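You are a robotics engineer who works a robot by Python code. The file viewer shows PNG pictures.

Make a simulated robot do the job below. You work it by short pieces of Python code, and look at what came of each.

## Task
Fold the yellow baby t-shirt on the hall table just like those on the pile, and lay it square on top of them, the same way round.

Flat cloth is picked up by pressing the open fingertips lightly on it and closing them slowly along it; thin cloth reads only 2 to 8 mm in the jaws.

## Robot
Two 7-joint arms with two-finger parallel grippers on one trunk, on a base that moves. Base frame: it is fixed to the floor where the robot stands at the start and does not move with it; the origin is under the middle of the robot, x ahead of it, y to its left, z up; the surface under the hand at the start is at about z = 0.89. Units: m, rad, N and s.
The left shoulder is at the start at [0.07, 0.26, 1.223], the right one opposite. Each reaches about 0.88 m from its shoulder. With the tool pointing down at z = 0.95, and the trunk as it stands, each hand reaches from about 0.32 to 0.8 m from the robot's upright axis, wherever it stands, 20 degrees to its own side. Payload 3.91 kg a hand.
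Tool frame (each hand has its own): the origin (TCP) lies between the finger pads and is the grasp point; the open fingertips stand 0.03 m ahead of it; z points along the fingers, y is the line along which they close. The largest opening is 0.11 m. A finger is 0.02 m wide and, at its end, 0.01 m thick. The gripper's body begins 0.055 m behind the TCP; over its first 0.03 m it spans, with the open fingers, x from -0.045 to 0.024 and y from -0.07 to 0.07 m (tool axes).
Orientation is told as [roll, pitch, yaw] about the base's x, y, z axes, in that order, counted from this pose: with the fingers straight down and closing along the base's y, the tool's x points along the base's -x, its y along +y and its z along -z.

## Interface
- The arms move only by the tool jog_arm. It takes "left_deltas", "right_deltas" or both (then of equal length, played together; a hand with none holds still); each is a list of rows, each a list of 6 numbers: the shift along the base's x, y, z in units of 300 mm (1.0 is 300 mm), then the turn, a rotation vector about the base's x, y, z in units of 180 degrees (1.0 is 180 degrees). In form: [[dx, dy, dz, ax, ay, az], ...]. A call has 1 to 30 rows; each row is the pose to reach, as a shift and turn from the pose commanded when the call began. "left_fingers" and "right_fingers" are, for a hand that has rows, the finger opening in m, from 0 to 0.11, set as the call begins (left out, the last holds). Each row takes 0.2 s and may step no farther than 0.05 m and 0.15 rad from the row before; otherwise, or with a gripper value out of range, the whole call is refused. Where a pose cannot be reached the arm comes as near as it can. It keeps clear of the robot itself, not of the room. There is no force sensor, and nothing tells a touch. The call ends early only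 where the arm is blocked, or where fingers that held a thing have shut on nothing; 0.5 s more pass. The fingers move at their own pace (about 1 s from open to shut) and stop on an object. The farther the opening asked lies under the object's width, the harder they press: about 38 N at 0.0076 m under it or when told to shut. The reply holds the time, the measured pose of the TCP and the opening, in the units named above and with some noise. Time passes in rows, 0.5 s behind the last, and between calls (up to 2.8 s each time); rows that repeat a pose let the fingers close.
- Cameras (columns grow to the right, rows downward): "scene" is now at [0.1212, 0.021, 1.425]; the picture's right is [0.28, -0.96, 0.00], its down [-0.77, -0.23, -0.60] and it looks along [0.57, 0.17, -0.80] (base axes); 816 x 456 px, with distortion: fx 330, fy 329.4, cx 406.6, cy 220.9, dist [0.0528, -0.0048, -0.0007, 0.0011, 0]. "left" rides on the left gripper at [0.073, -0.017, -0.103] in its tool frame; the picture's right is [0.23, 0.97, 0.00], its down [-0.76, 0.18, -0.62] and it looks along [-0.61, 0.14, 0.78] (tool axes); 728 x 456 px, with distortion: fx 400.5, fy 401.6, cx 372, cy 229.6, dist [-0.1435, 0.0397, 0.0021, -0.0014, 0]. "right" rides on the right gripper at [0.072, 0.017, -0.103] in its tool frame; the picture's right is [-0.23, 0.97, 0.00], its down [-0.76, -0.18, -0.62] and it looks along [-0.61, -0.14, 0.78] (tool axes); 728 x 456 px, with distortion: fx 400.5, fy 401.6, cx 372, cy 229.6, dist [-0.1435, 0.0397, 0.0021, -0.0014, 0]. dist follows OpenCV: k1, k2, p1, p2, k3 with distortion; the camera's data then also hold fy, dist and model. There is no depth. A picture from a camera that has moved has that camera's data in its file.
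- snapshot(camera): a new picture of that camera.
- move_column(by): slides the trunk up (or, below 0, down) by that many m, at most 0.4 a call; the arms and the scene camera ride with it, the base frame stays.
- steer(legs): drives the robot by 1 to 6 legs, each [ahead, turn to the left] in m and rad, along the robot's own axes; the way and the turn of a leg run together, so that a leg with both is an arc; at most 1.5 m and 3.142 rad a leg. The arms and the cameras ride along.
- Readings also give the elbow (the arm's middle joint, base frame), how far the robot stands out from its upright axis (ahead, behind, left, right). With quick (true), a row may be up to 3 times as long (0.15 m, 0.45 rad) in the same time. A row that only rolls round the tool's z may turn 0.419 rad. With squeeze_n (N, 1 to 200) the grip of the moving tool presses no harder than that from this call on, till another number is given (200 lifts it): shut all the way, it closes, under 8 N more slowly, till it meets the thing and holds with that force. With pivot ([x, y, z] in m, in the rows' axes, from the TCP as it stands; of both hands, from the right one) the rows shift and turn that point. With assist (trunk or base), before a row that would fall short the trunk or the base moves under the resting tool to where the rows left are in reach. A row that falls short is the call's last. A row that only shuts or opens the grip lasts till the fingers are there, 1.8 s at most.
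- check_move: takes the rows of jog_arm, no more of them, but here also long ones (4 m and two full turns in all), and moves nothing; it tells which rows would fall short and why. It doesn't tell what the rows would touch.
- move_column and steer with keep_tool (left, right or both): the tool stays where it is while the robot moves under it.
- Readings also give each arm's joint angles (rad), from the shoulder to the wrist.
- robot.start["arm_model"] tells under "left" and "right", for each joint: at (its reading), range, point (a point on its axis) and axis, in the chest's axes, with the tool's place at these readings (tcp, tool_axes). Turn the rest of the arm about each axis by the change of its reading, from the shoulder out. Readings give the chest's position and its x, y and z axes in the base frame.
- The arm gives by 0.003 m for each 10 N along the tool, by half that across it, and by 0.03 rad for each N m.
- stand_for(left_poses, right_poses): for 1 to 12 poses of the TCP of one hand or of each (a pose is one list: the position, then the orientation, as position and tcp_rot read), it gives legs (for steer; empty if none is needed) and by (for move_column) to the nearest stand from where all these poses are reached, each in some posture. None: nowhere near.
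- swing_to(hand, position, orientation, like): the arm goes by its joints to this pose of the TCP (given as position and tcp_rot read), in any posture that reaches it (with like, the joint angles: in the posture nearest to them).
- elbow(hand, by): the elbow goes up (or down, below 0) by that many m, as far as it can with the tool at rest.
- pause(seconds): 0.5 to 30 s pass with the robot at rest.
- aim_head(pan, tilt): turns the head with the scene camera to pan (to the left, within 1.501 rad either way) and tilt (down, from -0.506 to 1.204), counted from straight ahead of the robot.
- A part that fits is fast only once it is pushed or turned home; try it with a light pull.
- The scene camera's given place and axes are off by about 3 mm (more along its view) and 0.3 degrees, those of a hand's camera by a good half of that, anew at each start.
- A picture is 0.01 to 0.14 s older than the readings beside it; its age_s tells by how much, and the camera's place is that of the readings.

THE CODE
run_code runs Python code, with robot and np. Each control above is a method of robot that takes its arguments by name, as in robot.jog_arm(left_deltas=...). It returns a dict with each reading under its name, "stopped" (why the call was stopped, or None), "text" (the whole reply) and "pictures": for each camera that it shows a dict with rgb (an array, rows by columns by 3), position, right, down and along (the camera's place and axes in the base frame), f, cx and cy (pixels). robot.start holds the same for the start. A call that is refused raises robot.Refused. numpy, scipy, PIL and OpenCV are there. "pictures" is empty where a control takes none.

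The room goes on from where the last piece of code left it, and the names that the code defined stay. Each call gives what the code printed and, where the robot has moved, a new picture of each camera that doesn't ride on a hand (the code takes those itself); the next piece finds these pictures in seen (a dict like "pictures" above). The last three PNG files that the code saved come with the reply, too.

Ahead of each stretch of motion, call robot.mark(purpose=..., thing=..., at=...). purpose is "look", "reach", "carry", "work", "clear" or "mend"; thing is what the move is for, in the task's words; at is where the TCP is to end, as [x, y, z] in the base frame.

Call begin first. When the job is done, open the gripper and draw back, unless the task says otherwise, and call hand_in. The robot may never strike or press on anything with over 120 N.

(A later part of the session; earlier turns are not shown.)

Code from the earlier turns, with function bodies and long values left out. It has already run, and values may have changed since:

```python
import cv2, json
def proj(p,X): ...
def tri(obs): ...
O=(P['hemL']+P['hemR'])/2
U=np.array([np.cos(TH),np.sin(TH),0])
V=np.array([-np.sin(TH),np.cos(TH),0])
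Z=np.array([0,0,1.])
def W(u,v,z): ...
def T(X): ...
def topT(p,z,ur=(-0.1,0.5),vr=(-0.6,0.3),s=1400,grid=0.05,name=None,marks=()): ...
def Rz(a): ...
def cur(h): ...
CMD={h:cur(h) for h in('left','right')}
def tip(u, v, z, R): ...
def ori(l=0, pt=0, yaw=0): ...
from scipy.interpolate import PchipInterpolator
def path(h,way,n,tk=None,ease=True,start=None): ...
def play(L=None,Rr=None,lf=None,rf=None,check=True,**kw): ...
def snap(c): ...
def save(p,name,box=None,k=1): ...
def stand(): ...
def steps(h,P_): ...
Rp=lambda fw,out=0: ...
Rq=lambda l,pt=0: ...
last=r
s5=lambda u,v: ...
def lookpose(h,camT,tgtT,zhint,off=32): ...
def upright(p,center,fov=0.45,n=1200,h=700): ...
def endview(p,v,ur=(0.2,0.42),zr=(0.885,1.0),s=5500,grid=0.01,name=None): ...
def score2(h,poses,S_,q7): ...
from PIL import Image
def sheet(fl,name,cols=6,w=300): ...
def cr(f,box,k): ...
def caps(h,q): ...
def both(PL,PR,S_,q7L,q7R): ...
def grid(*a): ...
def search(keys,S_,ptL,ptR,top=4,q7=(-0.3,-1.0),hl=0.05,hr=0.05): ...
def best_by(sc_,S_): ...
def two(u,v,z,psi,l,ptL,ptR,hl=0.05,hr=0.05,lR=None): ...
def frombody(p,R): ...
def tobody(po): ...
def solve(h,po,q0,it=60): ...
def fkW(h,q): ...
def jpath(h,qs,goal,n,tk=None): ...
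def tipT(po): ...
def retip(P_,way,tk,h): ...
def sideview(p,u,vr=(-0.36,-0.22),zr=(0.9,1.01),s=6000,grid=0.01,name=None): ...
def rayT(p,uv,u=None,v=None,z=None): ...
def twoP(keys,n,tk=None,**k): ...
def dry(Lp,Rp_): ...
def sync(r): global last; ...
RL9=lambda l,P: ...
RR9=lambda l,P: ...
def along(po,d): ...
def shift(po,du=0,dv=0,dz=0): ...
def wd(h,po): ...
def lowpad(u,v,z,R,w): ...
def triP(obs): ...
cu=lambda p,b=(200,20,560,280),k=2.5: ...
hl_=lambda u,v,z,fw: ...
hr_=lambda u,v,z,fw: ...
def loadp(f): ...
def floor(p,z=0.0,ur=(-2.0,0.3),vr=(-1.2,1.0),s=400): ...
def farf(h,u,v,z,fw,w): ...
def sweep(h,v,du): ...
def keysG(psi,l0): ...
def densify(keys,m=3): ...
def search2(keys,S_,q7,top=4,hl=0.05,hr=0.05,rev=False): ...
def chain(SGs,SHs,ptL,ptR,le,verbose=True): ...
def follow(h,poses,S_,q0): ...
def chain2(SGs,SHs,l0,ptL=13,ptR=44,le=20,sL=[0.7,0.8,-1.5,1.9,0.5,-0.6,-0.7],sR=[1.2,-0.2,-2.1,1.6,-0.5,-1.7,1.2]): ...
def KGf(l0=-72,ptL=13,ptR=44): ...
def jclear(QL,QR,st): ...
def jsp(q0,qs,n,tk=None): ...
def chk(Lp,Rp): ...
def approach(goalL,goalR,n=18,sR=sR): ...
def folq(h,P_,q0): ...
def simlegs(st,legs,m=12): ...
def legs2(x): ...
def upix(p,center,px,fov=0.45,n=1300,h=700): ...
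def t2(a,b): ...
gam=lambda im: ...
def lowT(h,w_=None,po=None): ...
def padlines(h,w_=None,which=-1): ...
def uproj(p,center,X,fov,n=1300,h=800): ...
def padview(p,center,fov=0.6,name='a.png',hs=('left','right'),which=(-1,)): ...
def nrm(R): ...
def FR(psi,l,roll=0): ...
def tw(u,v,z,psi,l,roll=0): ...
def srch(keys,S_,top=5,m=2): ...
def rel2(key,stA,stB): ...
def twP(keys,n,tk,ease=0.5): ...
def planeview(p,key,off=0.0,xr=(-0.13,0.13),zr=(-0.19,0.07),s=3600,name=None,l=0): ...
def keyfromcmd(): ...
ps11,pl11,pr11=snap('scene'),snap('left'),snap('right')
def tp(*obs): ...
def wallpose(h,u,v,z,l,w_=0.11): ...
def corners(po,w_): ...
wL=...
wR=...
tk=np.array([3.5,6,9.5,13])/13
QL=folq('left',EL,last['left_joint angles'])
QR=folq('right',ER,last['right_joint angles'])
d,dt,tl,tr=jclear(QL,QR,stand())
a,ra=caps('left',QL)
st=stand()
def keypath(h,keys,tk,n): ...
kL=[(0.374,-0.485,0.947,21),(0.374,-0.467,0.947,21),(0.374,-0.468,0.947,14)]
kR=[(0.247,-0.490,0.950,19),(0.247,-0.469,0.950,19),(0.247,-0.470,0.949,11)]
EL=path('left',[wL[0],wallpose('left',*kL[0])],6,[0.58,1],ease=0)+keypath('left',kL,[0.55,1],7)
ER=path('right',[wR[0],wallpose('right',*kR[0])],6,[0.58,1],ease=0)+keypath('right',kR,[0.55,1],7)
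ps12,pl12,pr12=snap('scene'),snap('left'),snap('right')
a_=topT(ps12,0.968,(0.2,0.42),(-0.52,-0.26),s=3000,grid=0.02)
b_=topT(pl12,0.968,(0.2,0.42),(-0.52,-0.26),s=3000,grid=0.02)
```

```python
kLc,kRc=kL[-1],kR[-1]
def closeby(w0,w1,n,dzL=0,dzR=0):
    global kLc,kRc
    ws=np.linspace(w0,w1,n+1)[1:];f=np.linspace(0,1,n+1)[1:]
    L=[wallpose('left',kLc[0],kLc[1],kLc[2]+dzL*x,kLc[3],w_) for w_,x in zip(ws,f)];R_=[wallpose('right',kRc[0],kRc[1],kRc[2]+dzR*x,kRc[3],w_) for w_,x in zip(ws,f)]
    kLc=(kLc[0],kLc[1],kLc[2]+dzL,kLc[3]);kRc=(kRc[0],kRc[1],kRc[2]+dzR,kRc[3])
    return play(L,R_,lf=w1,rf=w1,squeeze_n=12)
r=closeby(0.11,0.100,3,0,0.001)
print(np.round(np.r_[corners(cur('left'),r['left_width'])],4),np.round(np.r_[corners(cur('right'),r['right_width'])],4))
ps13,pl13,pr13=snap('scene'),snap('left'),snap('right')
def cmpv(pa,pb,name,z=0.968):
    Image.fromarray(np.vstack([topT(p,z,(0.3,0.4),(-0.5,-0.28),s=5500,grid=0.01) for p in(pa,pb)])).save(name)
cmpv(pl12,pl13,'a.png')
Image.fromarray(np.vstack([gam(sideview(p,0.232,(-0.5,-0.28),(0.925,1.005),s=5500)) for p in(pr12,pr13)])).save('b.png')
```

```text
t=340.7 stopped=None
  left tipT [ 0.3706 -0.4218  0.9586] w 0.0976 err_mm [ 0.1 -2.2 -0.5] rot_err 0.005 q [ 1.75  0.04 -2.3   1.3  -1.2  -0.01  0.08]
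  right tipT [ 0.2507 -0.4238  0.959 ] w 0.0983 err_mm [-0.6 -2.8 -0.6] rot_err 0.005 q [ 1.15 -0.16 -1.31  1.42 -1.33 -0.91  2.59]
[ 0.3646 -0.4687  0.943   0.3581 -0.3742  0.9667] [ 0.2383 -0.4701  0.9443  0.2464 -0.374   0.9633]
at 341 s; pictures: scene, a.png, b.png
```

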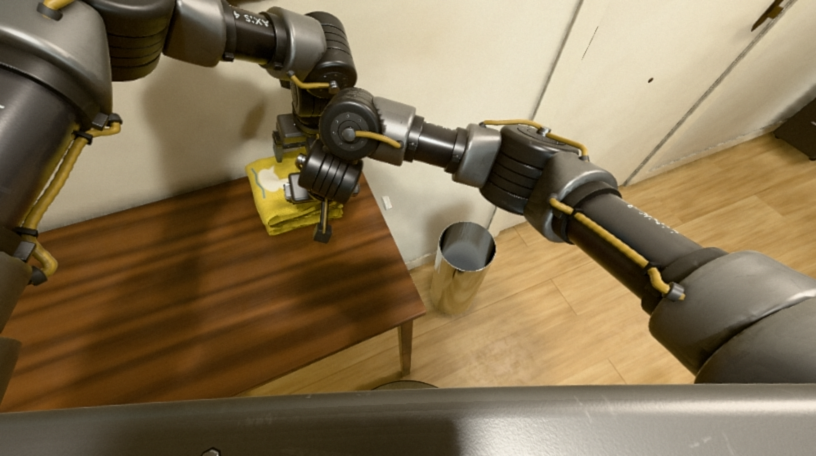

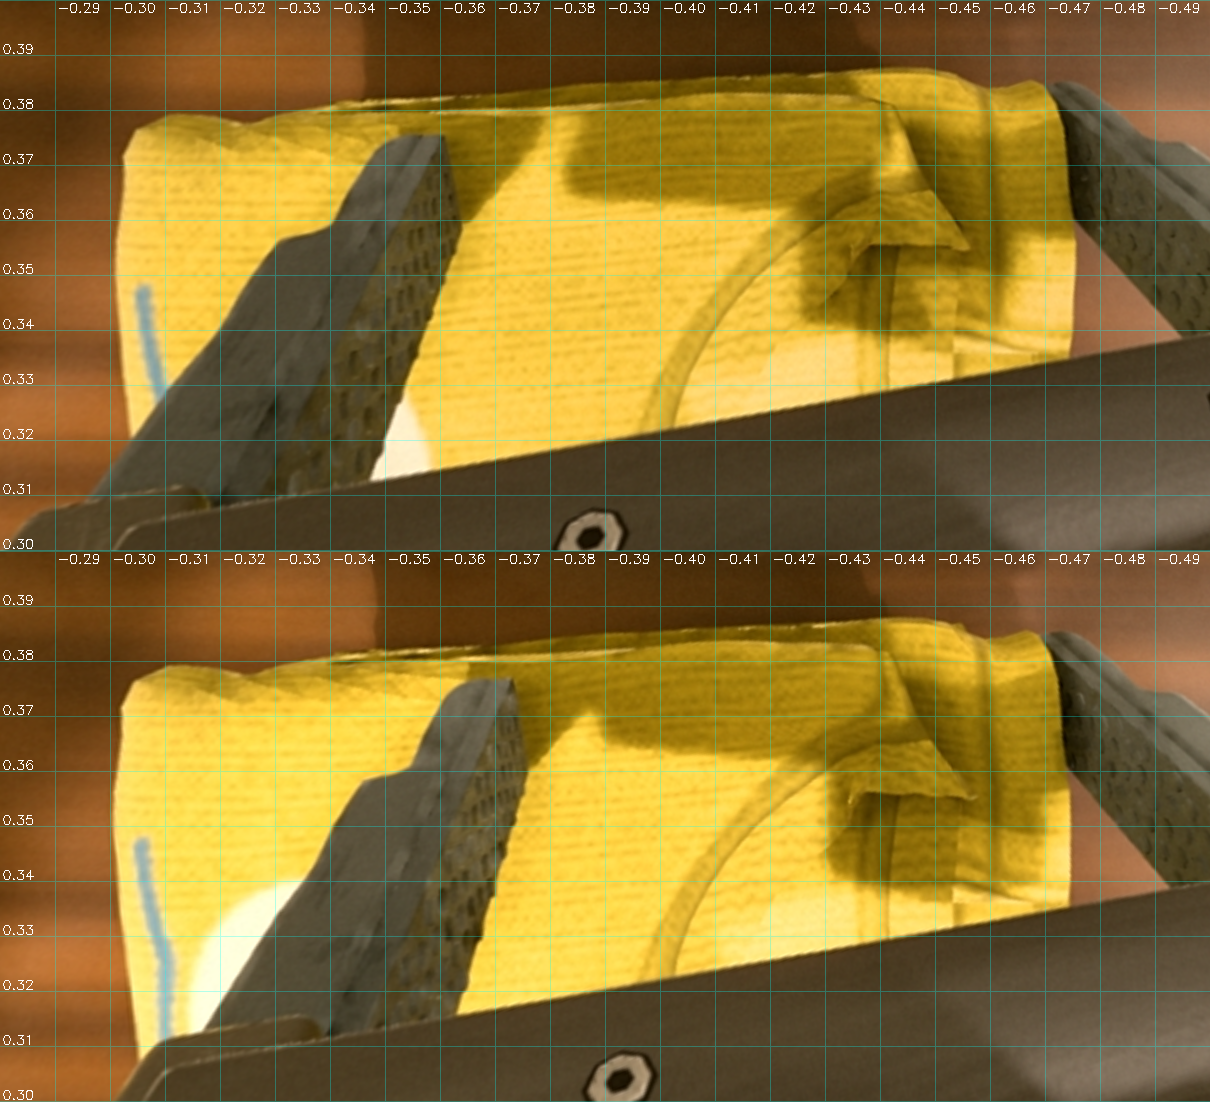

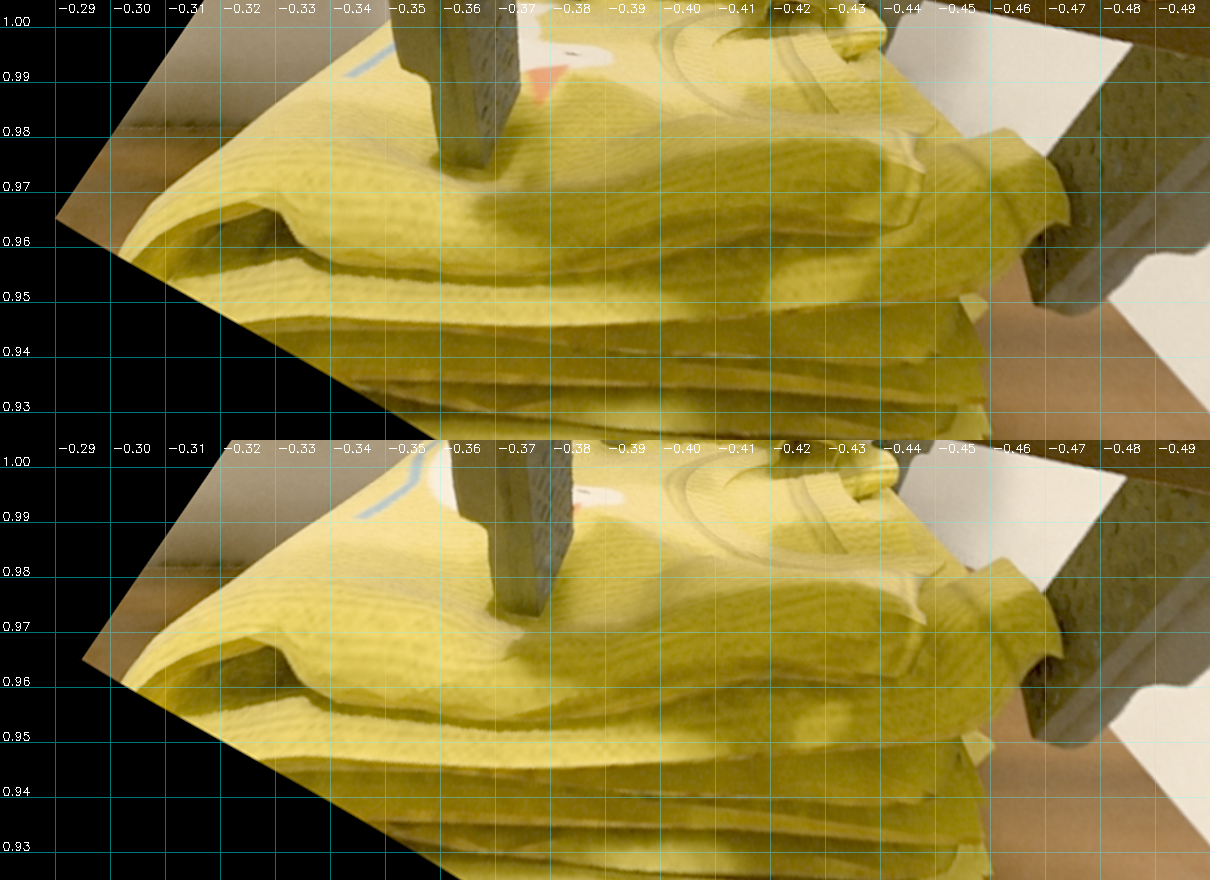

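```python
w0=0.098
kLc=(0.374,-0.469,0.947,11);kRc=(0.247,-0.470,0.950,9)
L=[wallpose('left',*kLc,w0)];R_=[wallpose('right',*kRc,w0)]
ws=[0.0955,0.093,0.090]
L+=[wallpose('left',kLc[0],kLc[1],kLc[2]+0.0004*(i+1),kLc[3],w_) for i,w_ in enumerate(ws)];R_+=[wallpose('right',kRc[0],kRc[1],kRc[2]+0.0004*(i+1),kRc[3],w_) for i,w_ in enumerate(ws)]
kLc=kLc[:2]+(kLc[2]+0.0012,kLc[3]);kRc=kRc[:2]+(kRc[2]+0.0012,kRc[3])
print(np.round([np.r_[corners(p,w_)] for p,w_ in zip(L,[w0]+ws)],4));print(np.round([np.r_[corners(p,w_)] for p,w_ in zip(R_,[w0]+ws)],4))
r=play(L[:1],R_[:1])
r=play(L[1:],R_[1:],lf=0.091,rf=0.091,squeeze_n=12)
print(np.round(np.r_[corners(cur('left'),r['left_width'])],4),np.round(np.r_[corners(cur('right'),r['right_width'])],4))
ps14,pl14,pr14=snap('scene'),snap('left'),snap('right')
cmpv(pl13,pl14,'a.png')
Image.fromarray(np.vstack([gam(sideview(p,0.232,(-0.5,-0.28),(0.925,1.005),s=5500)) for p in(pr13,pr14)])).save('b.png')
```

```text
[[ 0.3648 -0.4689  0.9432  0.3581 -0.3729  0.9619]
 [ 0.3648 -0.4689  0.9436  0.3582 -0.3754  0.9618]
 [ 0.3648 -0.4689  0.944   0.3584 -0.3778  0.9617]
 [ 0.3648 -0.4689  0.9444  0.3586 -0.3808  0.9615]]
[[ 0.2386 -0.4684  0.9448  0.2471 -0.372   0.9601]
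 [ 0.2386 -0.4684  0.9452  0.2468 -0.3745  0.9601]
 [ 0.2386 -0.4684  0.9456  0.2466 -0.3769  0.9601]
 [ 0.2386 -0.4684  0.946   0.2464 -0.3799  0.96  ]]
t=342.1 stopped=None
  left tipT [ 0.3705 -0.423   0.9564] w 0.0976 err_mm [-0.1 -2.1  0. ] rot_err 0.005 q [ 1.74  0.09 -2.25  1.33 -1.19 -0.07  0.08]
  right tipT [ 0.2503 -0.4246  0.9577] w 0.1006 err_mm [-1.  -2.9  0. ] rot_err 0.004 q [ 1.16 -0.18 -1.32  1.39 -1.36 -0.92  2.61]
t=343.2 stopped=None
  left tipT [ 0.3707 -0.4266  0.9561] w 0.0908 err_mm [-0.2 -1.8 -0.7] rot_err 0.005 q [ 1.73  0.08 -2.25  1.32 -1.2  -0.07  0.08]
  right tipT [ 0.2504 -0.428   0.9578] w 0.0894 err_mm [-0.4 -2.3 -0.5] rot_err 0.004 q [ 1.16 -0.18 -1.31  1.4  -1.37 -0.92  2.61]
[ 0.3645 -0.4709  0.9434  0.3583 -0.3821  0.9611] [ 0.2384 -0.4705  0.9456  0.2458 -0.3824  0.9595]
at 343 s; pictures: scene, a.png, b.png
```

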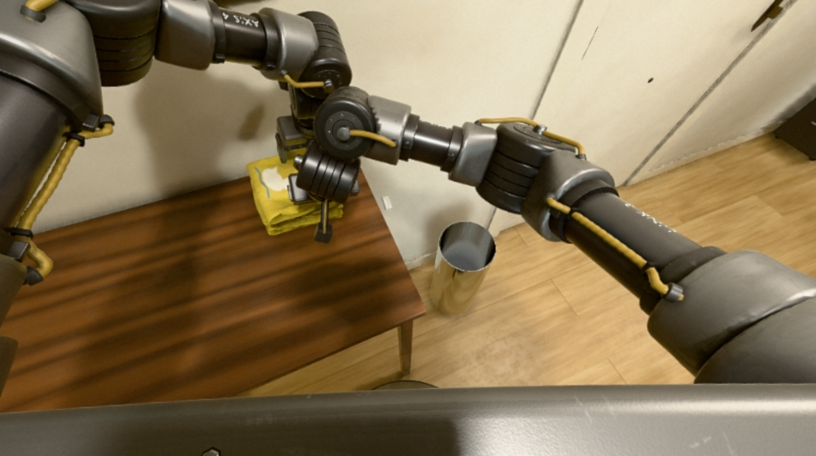

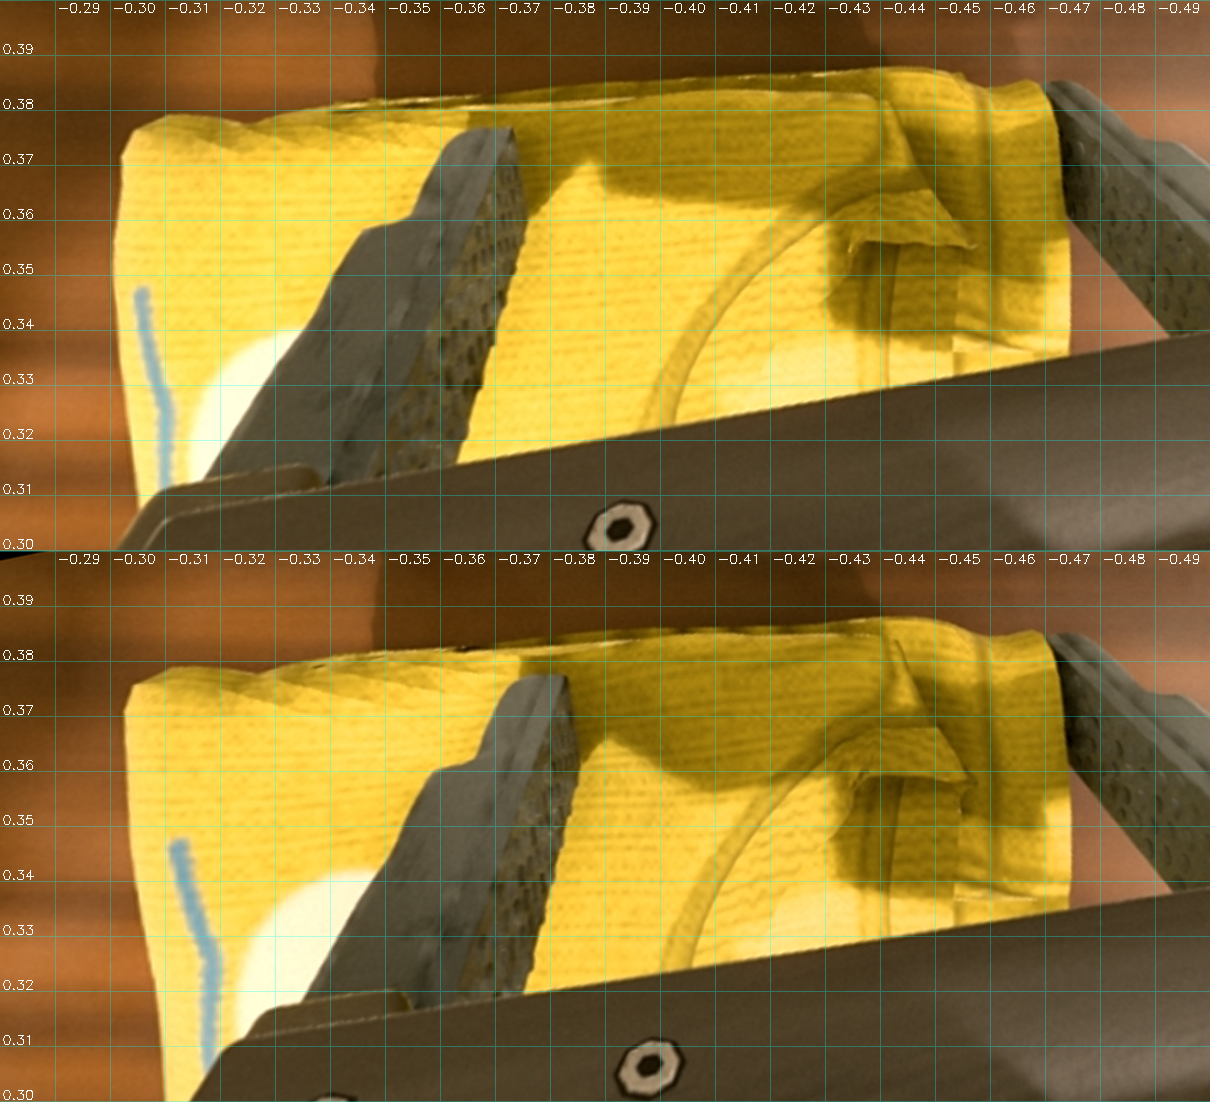

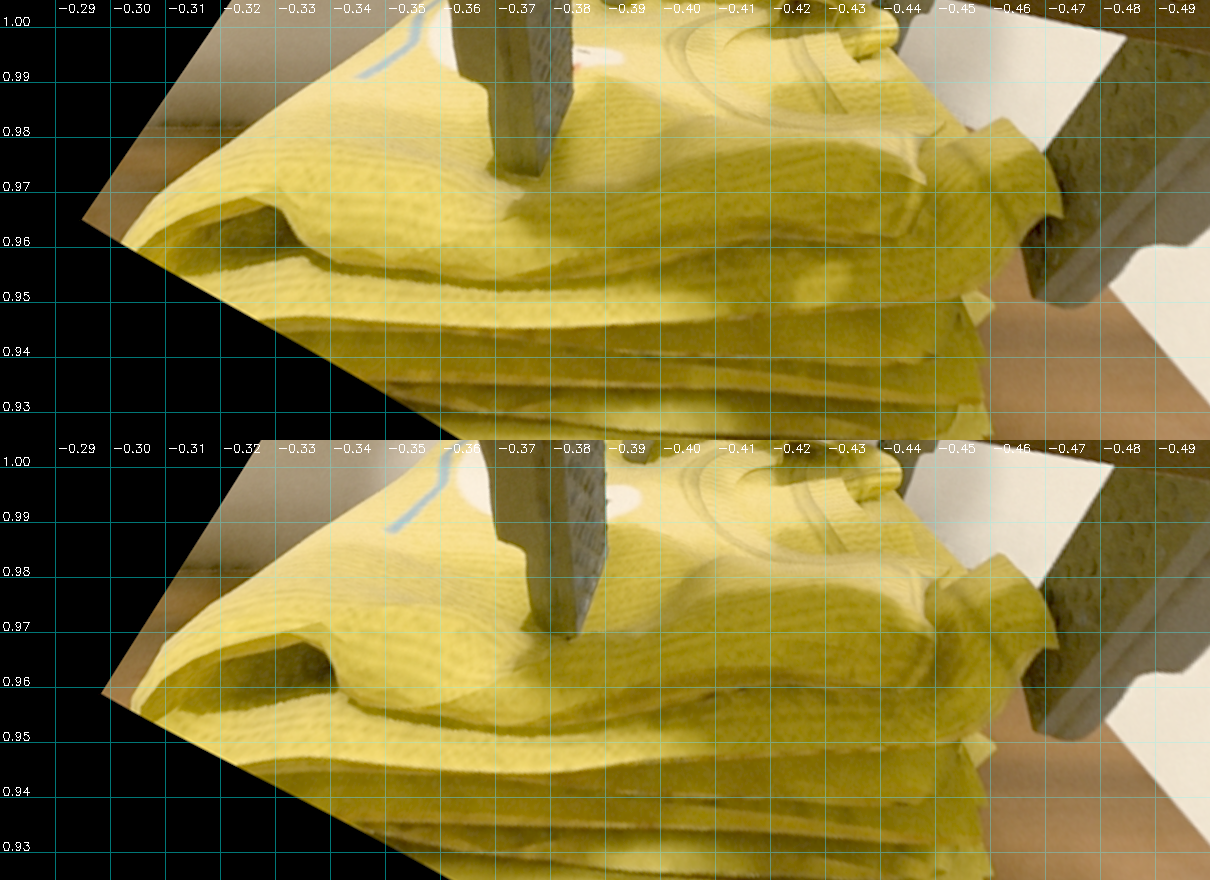

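```python
def raw_side(p,u,vr=(-0.5,-0.28),zr=(0.925,1.005),s=4000):
    vs=np.arange(vr[1],vr[0],-1/s);zs=np.arange(zr[1],zr[0],-1/s);Vv,Zz=np.meshgrid(vs,zs)
    uv=proj(p,O+Vv.reshape(-1,1)*V+u*U+Zz.reshape(-1,1)*Z).astype(np.float32)
    return cv2.remap(p['rgb'],uv[:,0].reshape(Vv.shape),uv[:,1].reshape(Vv.shape),cv2.INTER_CUBIC)
def enh(im):
    g_=cv2.cvtColor(im,cv2.COLOR_RGB2GRAY).astype(np.float32);g_=np.log(g_+8);h_=cv2.GaussianBlur(g_,(0,0),1.2)-cv2.GaussianBlur(g_,(0,0),10)
    return np.clip(128+h_*900,0,255).astype(np.uint8)
A=[enh(raw_side(p,0.228,s=5500,zr=(0.93,0.99))) for p in(pr12,pr13,pr14)]
im=np.vstack(A);im=cv2.cvtColor(im,cv2.COLOR_GRAY2RGB)
for x in range(0,im.shape[1],110): cv2.line(im,(x,0),(x,im.shape[0]),(0,255,255),1);cv2.putText(im,'%.2f'%(-0.28-x/5500),(x+2,12),0,0.45,(255,0,0),1)
Image.fromarray(im).save('a.png')
save(pr14,'b.png',None,1.8);save(pl14,'c.png',None,1.8)
```

```text
at 343 s; pictures: a.png, b.png, c.png
```

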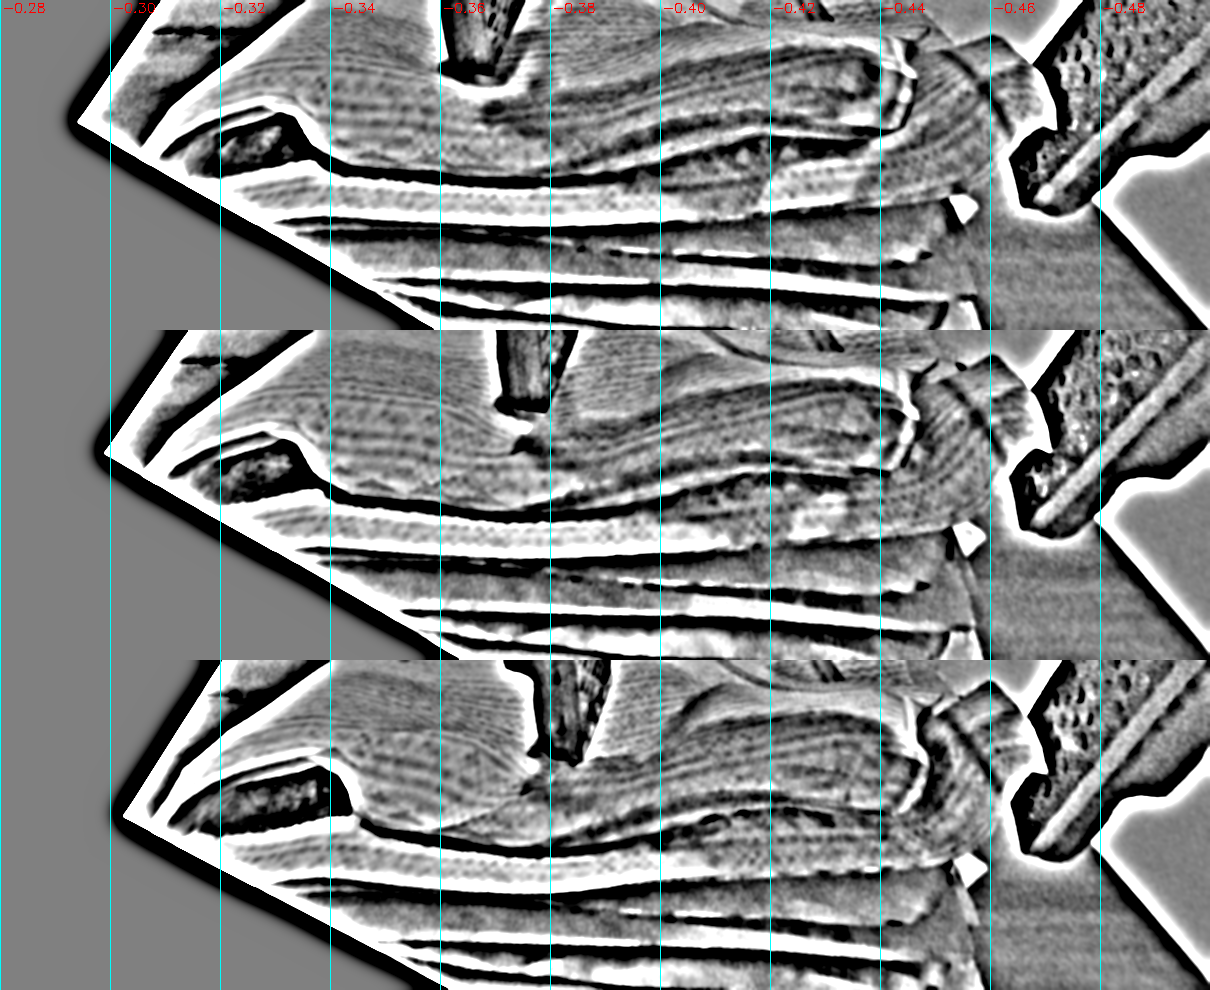

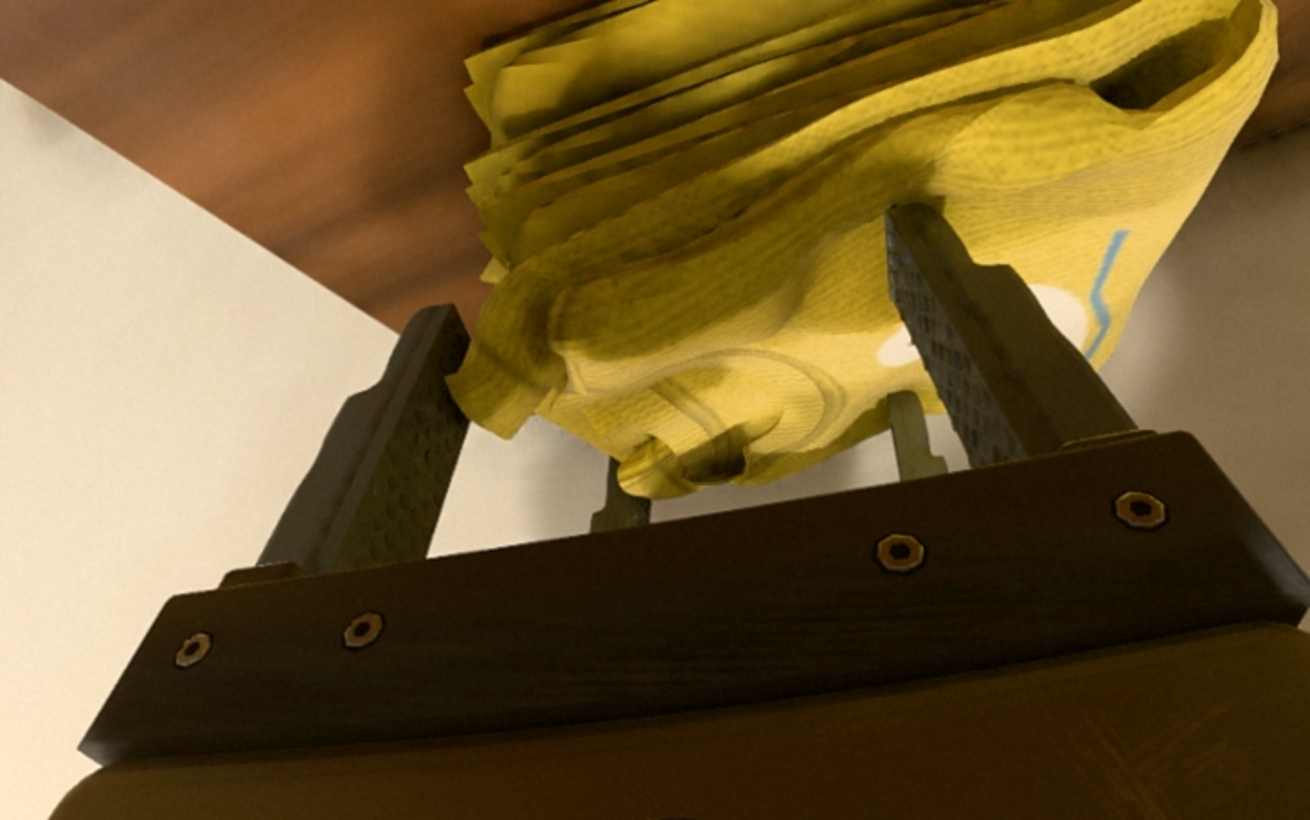

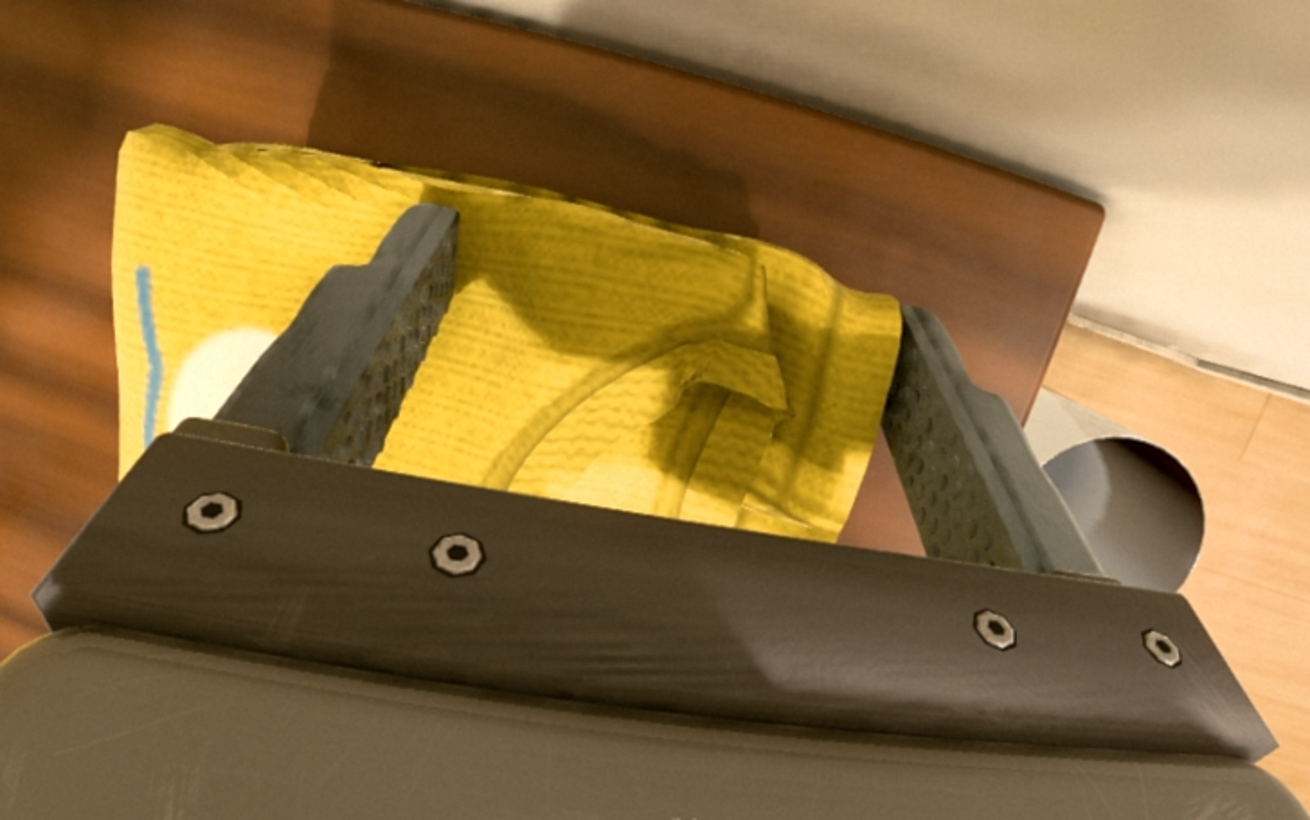

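```python
n=5
L=[shift(CMD['left'],0,-0.012*(i+1)/n,0.0003*(i+1)/n) for i in range(n)];R_=[shift(CMD['right'],0,-0.012*(i+1)/n,0.0008*(i+1)/n) for i in range(n)]
robot.mark(purpose='work',thing='yellow t-shirt (draw the top half even with the hem)',at=[float(x) for x in L[-1][0]])
r=play(L,R_)
print(np.round(np.r_[corners(cur('left'),r['left_width'])],4),np.round(np.r_[corners(cur('right'),r['right_width'])],4))
ps15,pl15,pr15=snap('scene'),snap('left'),snap('right')
cmpv(pl14,pl15,'a.png')
Image.fromarray(np.vstack([gam(sideview(p,0.232,(-0.5,-0.28),(0.925,1.005),s=5500)) for p in(pr14,pr15)])).save('b.png')
```

```text
t=344.7 stopped=None
  left tipT [ 0.3703 -0.4389  0.9563] w 0.0908 err_mm [-0.6 -2.1 -0.8] rot_err 0.005 q [ 1.72  0.05 -2.24  1.28 -1.2  -0.05  0.07]
  right tipT [ 0.2502 -0.4401  0.9591] w 0.0894 err_mm [-0.7 -2.3  0. ] rot_err 0.004 q [ 1.21 -0.15 -1.36  1.43 -1.35 -0.86  2.65]
[ 0.3641 -0.4832  0.9436  0.3579 -0.3943  0.9613] [ 0.2381 -0.4825  0.9469  0.2455 -0.3945  0.9607]
at 345 s; pictures: scene, a.png, b.png
```

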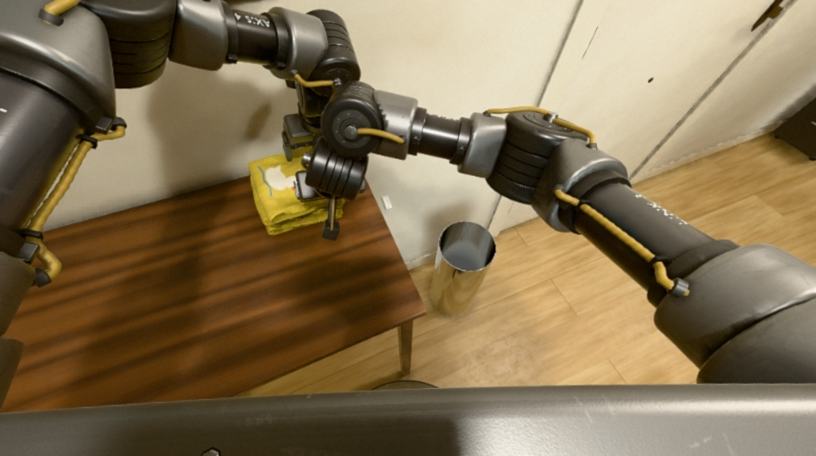

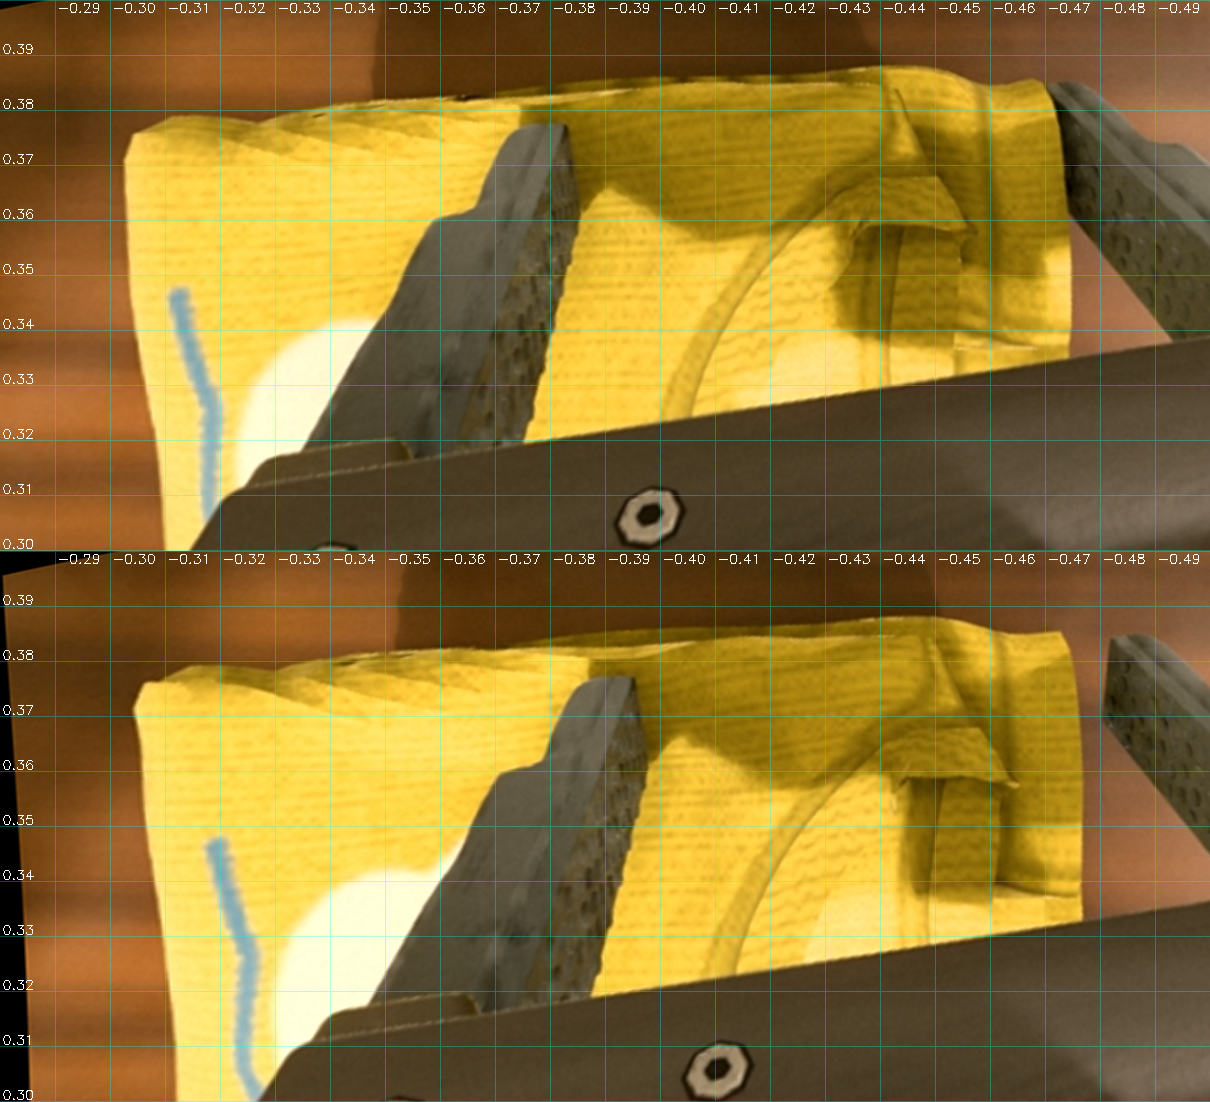

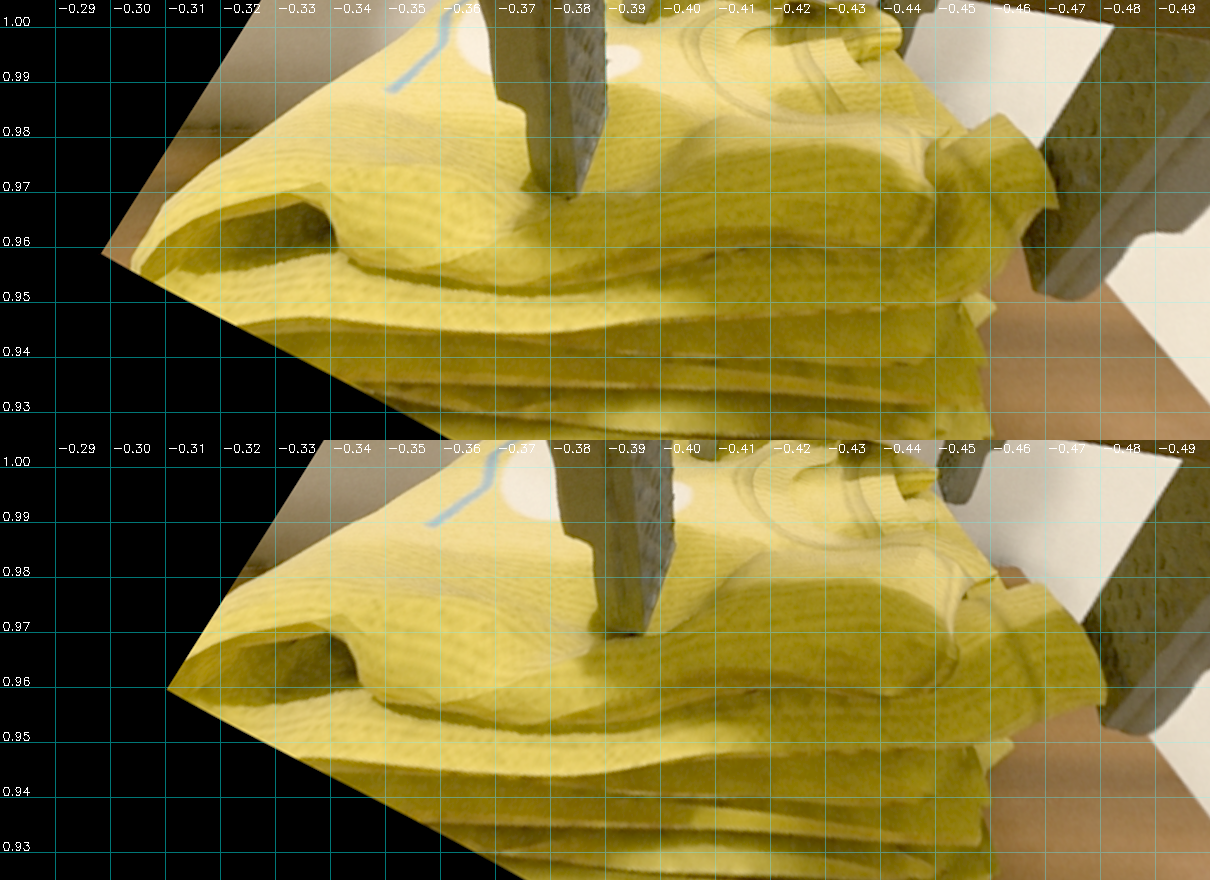

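```python
n=4
L=[shift(CMD['left'],0,-0.011*(i+1)/n,0.0*(i+1)/n) for i in range(n)];R_=[shift(CMD['right'],0,-0.011*(i+1)/n,0.0006*(i+1)/n) for i in range(n)]
L+=[shift(L[-1],0,-0.001,0.004),shift(L[-1],-0.002,-0.002,0.016),shift(L[-1],-0.006,-0.003,0.036),shift(L[-1],-0.01,-0.003,0.055)]
R_+=[shift(R_[-1],0,-0.001,0.004),shift(R_[-1],-0.002,-0.002,0.016),shift(R_[-1],-0.006,-0.003,0.036),shift(R_[-1],-0.01,-0.003,0.055)]
print(chk(L,R_))
r=play(L,R_)
ps16,pl16,pr16=snap('scene'),snap('left'),snap('right')
a_=topT(ps16,0.968,(0.2,0.42),(-0.52,-0.26),s=3000,grid=0.02);b_=topT(pl16,0.968,(0.2,0.42),(-0.52,-0.26),s=3000,grid=0.02)
Image.fromarray(np.hstack([a_,b_])).save('a.png');save(pl16,'b.png',None,1.8);save(pr16,'c.png',None,1.8)
```

```text
every row is in reach
t=346.8 stopped=None
  left tipT [ 0.3611 -0.452   1.0119] w 0.0908 err_mm [ 0.2 -1.1 -0.2] rot_err 0.003 q [ 1.82  0.04 -2.19  1.33 -1.28  0.01  0.09]
  right tipT [ 0.2406 -0.4543  1.014 ] w 0.0894 err_mm [-0.3 -2.6 -0.7] rot_err 0.005 q [ 1.42 -0.12 -1.47  1.58 -1.41 -0.67  2.91]
at 347 s; pictures: scene, a.png, b.png, c.png
```

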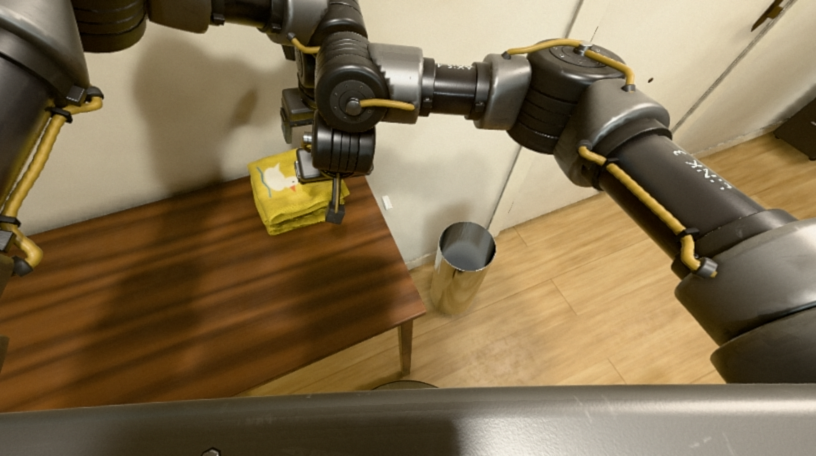

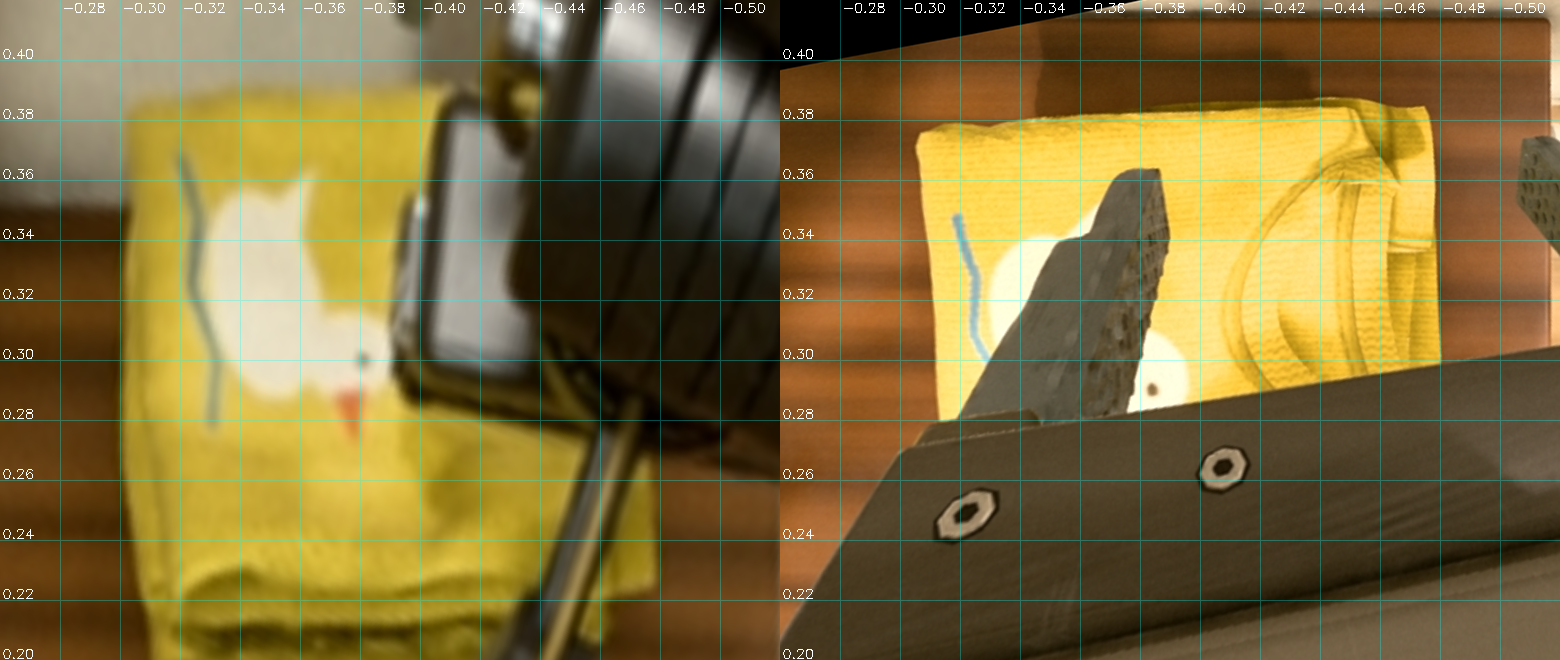

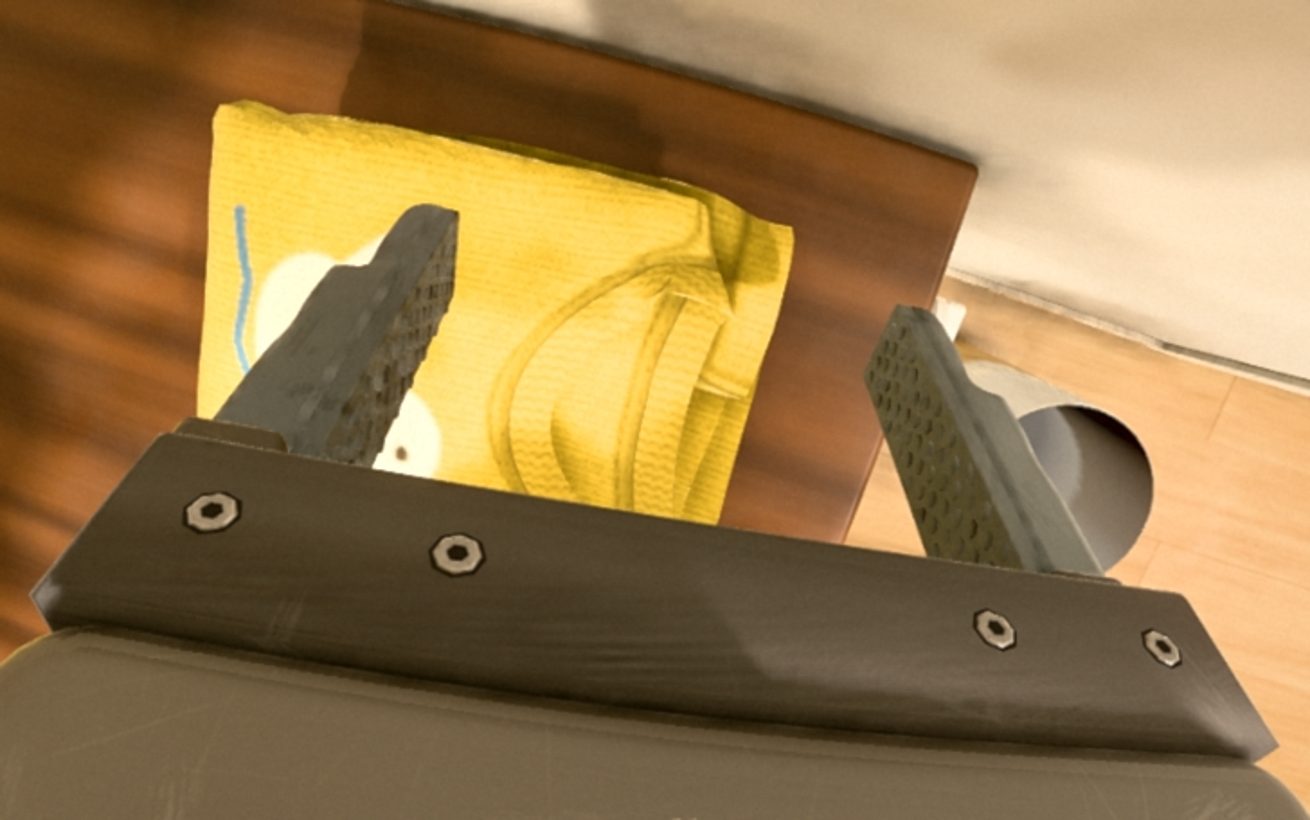

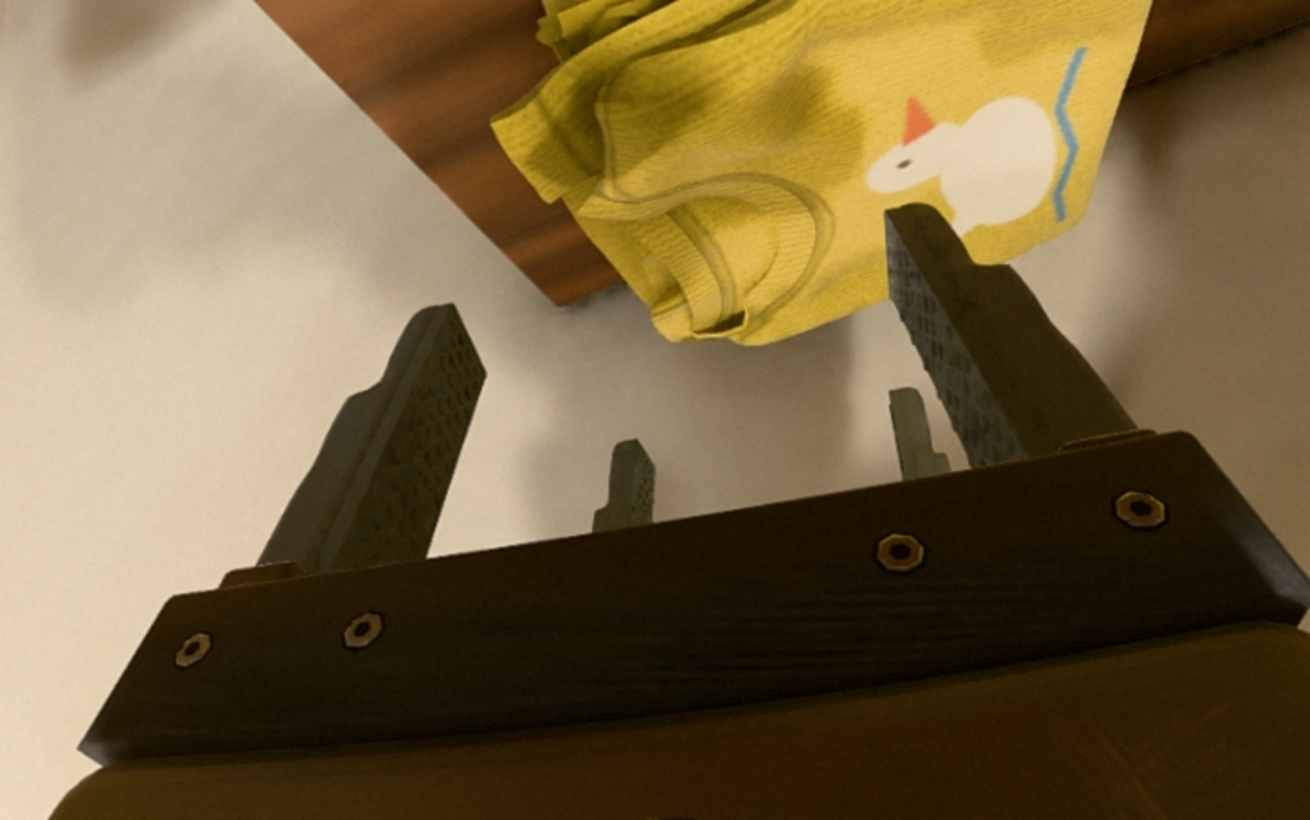

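```python
gl=tip(0.13,-0.24,1.08,Rz(np.radians(-10))@ori(0,12,180));gr=tip(0.06,-0.60,1.06,Rz(np.radians(-25))@ori(8,20,0))
vl=tip(0.30,-0.39,1.06,Rz(np.radians(0))@ori(7,20,180));vr=tip(0.17,-0.51,1.04,Rz(np.radians(-12))@ori(9,28,0))
BL=path('left',[vl,gl],11,[0.42,1]);BR=path('right',[vr,gr],11,[0.42,1])
QL=folq('left',BL,last['left_joint angles']);QR=folq('right',BR,last['right_joint angles'])
d,dt,tl,tr=jclear(QL,QR,stand());print(d.round(3),dt.round(3));print(QL[-1].round(2),QR[-1].round(2))
st=stand();a,ra=caps('left',QL);print('wall',(0.445-((a@Rz(st[2]).T)[:,:,0]+st[0]+ra).max(1)).round(3))
print(steps('left',BL),steps('right',BR),chk(BL,BR))
# does either arm hide the pile from the head at the end?
cam=T(ps16['position']);tg=np.array([0.306,-0.39,0.96])
for h,Q in(('left',QL),('right',QR)):
    a,ra=caps(h,Q[-1:]);X=a[0]@Rz(st[2]).T+np.array([st[0],st[1],1.2227+st[3]]);dd=(tg-cam)/np.linalg.norm(tg-cam)
    t_=(X-cam)@dd;off=np.linalg.norm(X-cam-np.outer(t_,dd),axis=1)-ra-0.11*t_/np.linalg.norm(tg-cam);print(h,off.min().round(3))
```

```text
[0.042 0.042 0.034 0.029 0.028 0.062 0.119 0.177 0.22  0.244 0.263] [0.122 0.125 0.127 0.129 0.132 0.134 0.141 0.151 0.161 0.168 0.174]
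[ 2.45  0.51 -2.55  2.49 -0.8   0.05  0.28] [ 1.44  0.5  -1.35  2.11 -1.45 -0.27  2.98]
wall [0.045 0.05  0.06  0.075 0.097 0.125 0.158 0.189 0.208 0.207 0.207]
(np.float64(0.05), np.float64(0.055)) (np.float64(0.034), np.float64(0.056)) left hand would fall short: row 9, 10, 11 (row 9: joint 3, 4 at its end (1 is at the shoulder); short by 0.004 m and 0.017 rad; the last pose is in reach with the trunk moved by -0.2 m; )
right hand would fall short: row 3, 4, 5, 6, 7, 8, 9, 10, 11 (row 3: joint 5, 7 at its end (1 is at the shoulder); short by 0.018 m and 0.017 rad; another posture of the arm reaches the last pose; )
left 0.007
right 0.123
at 347 s; pictures: scene
```

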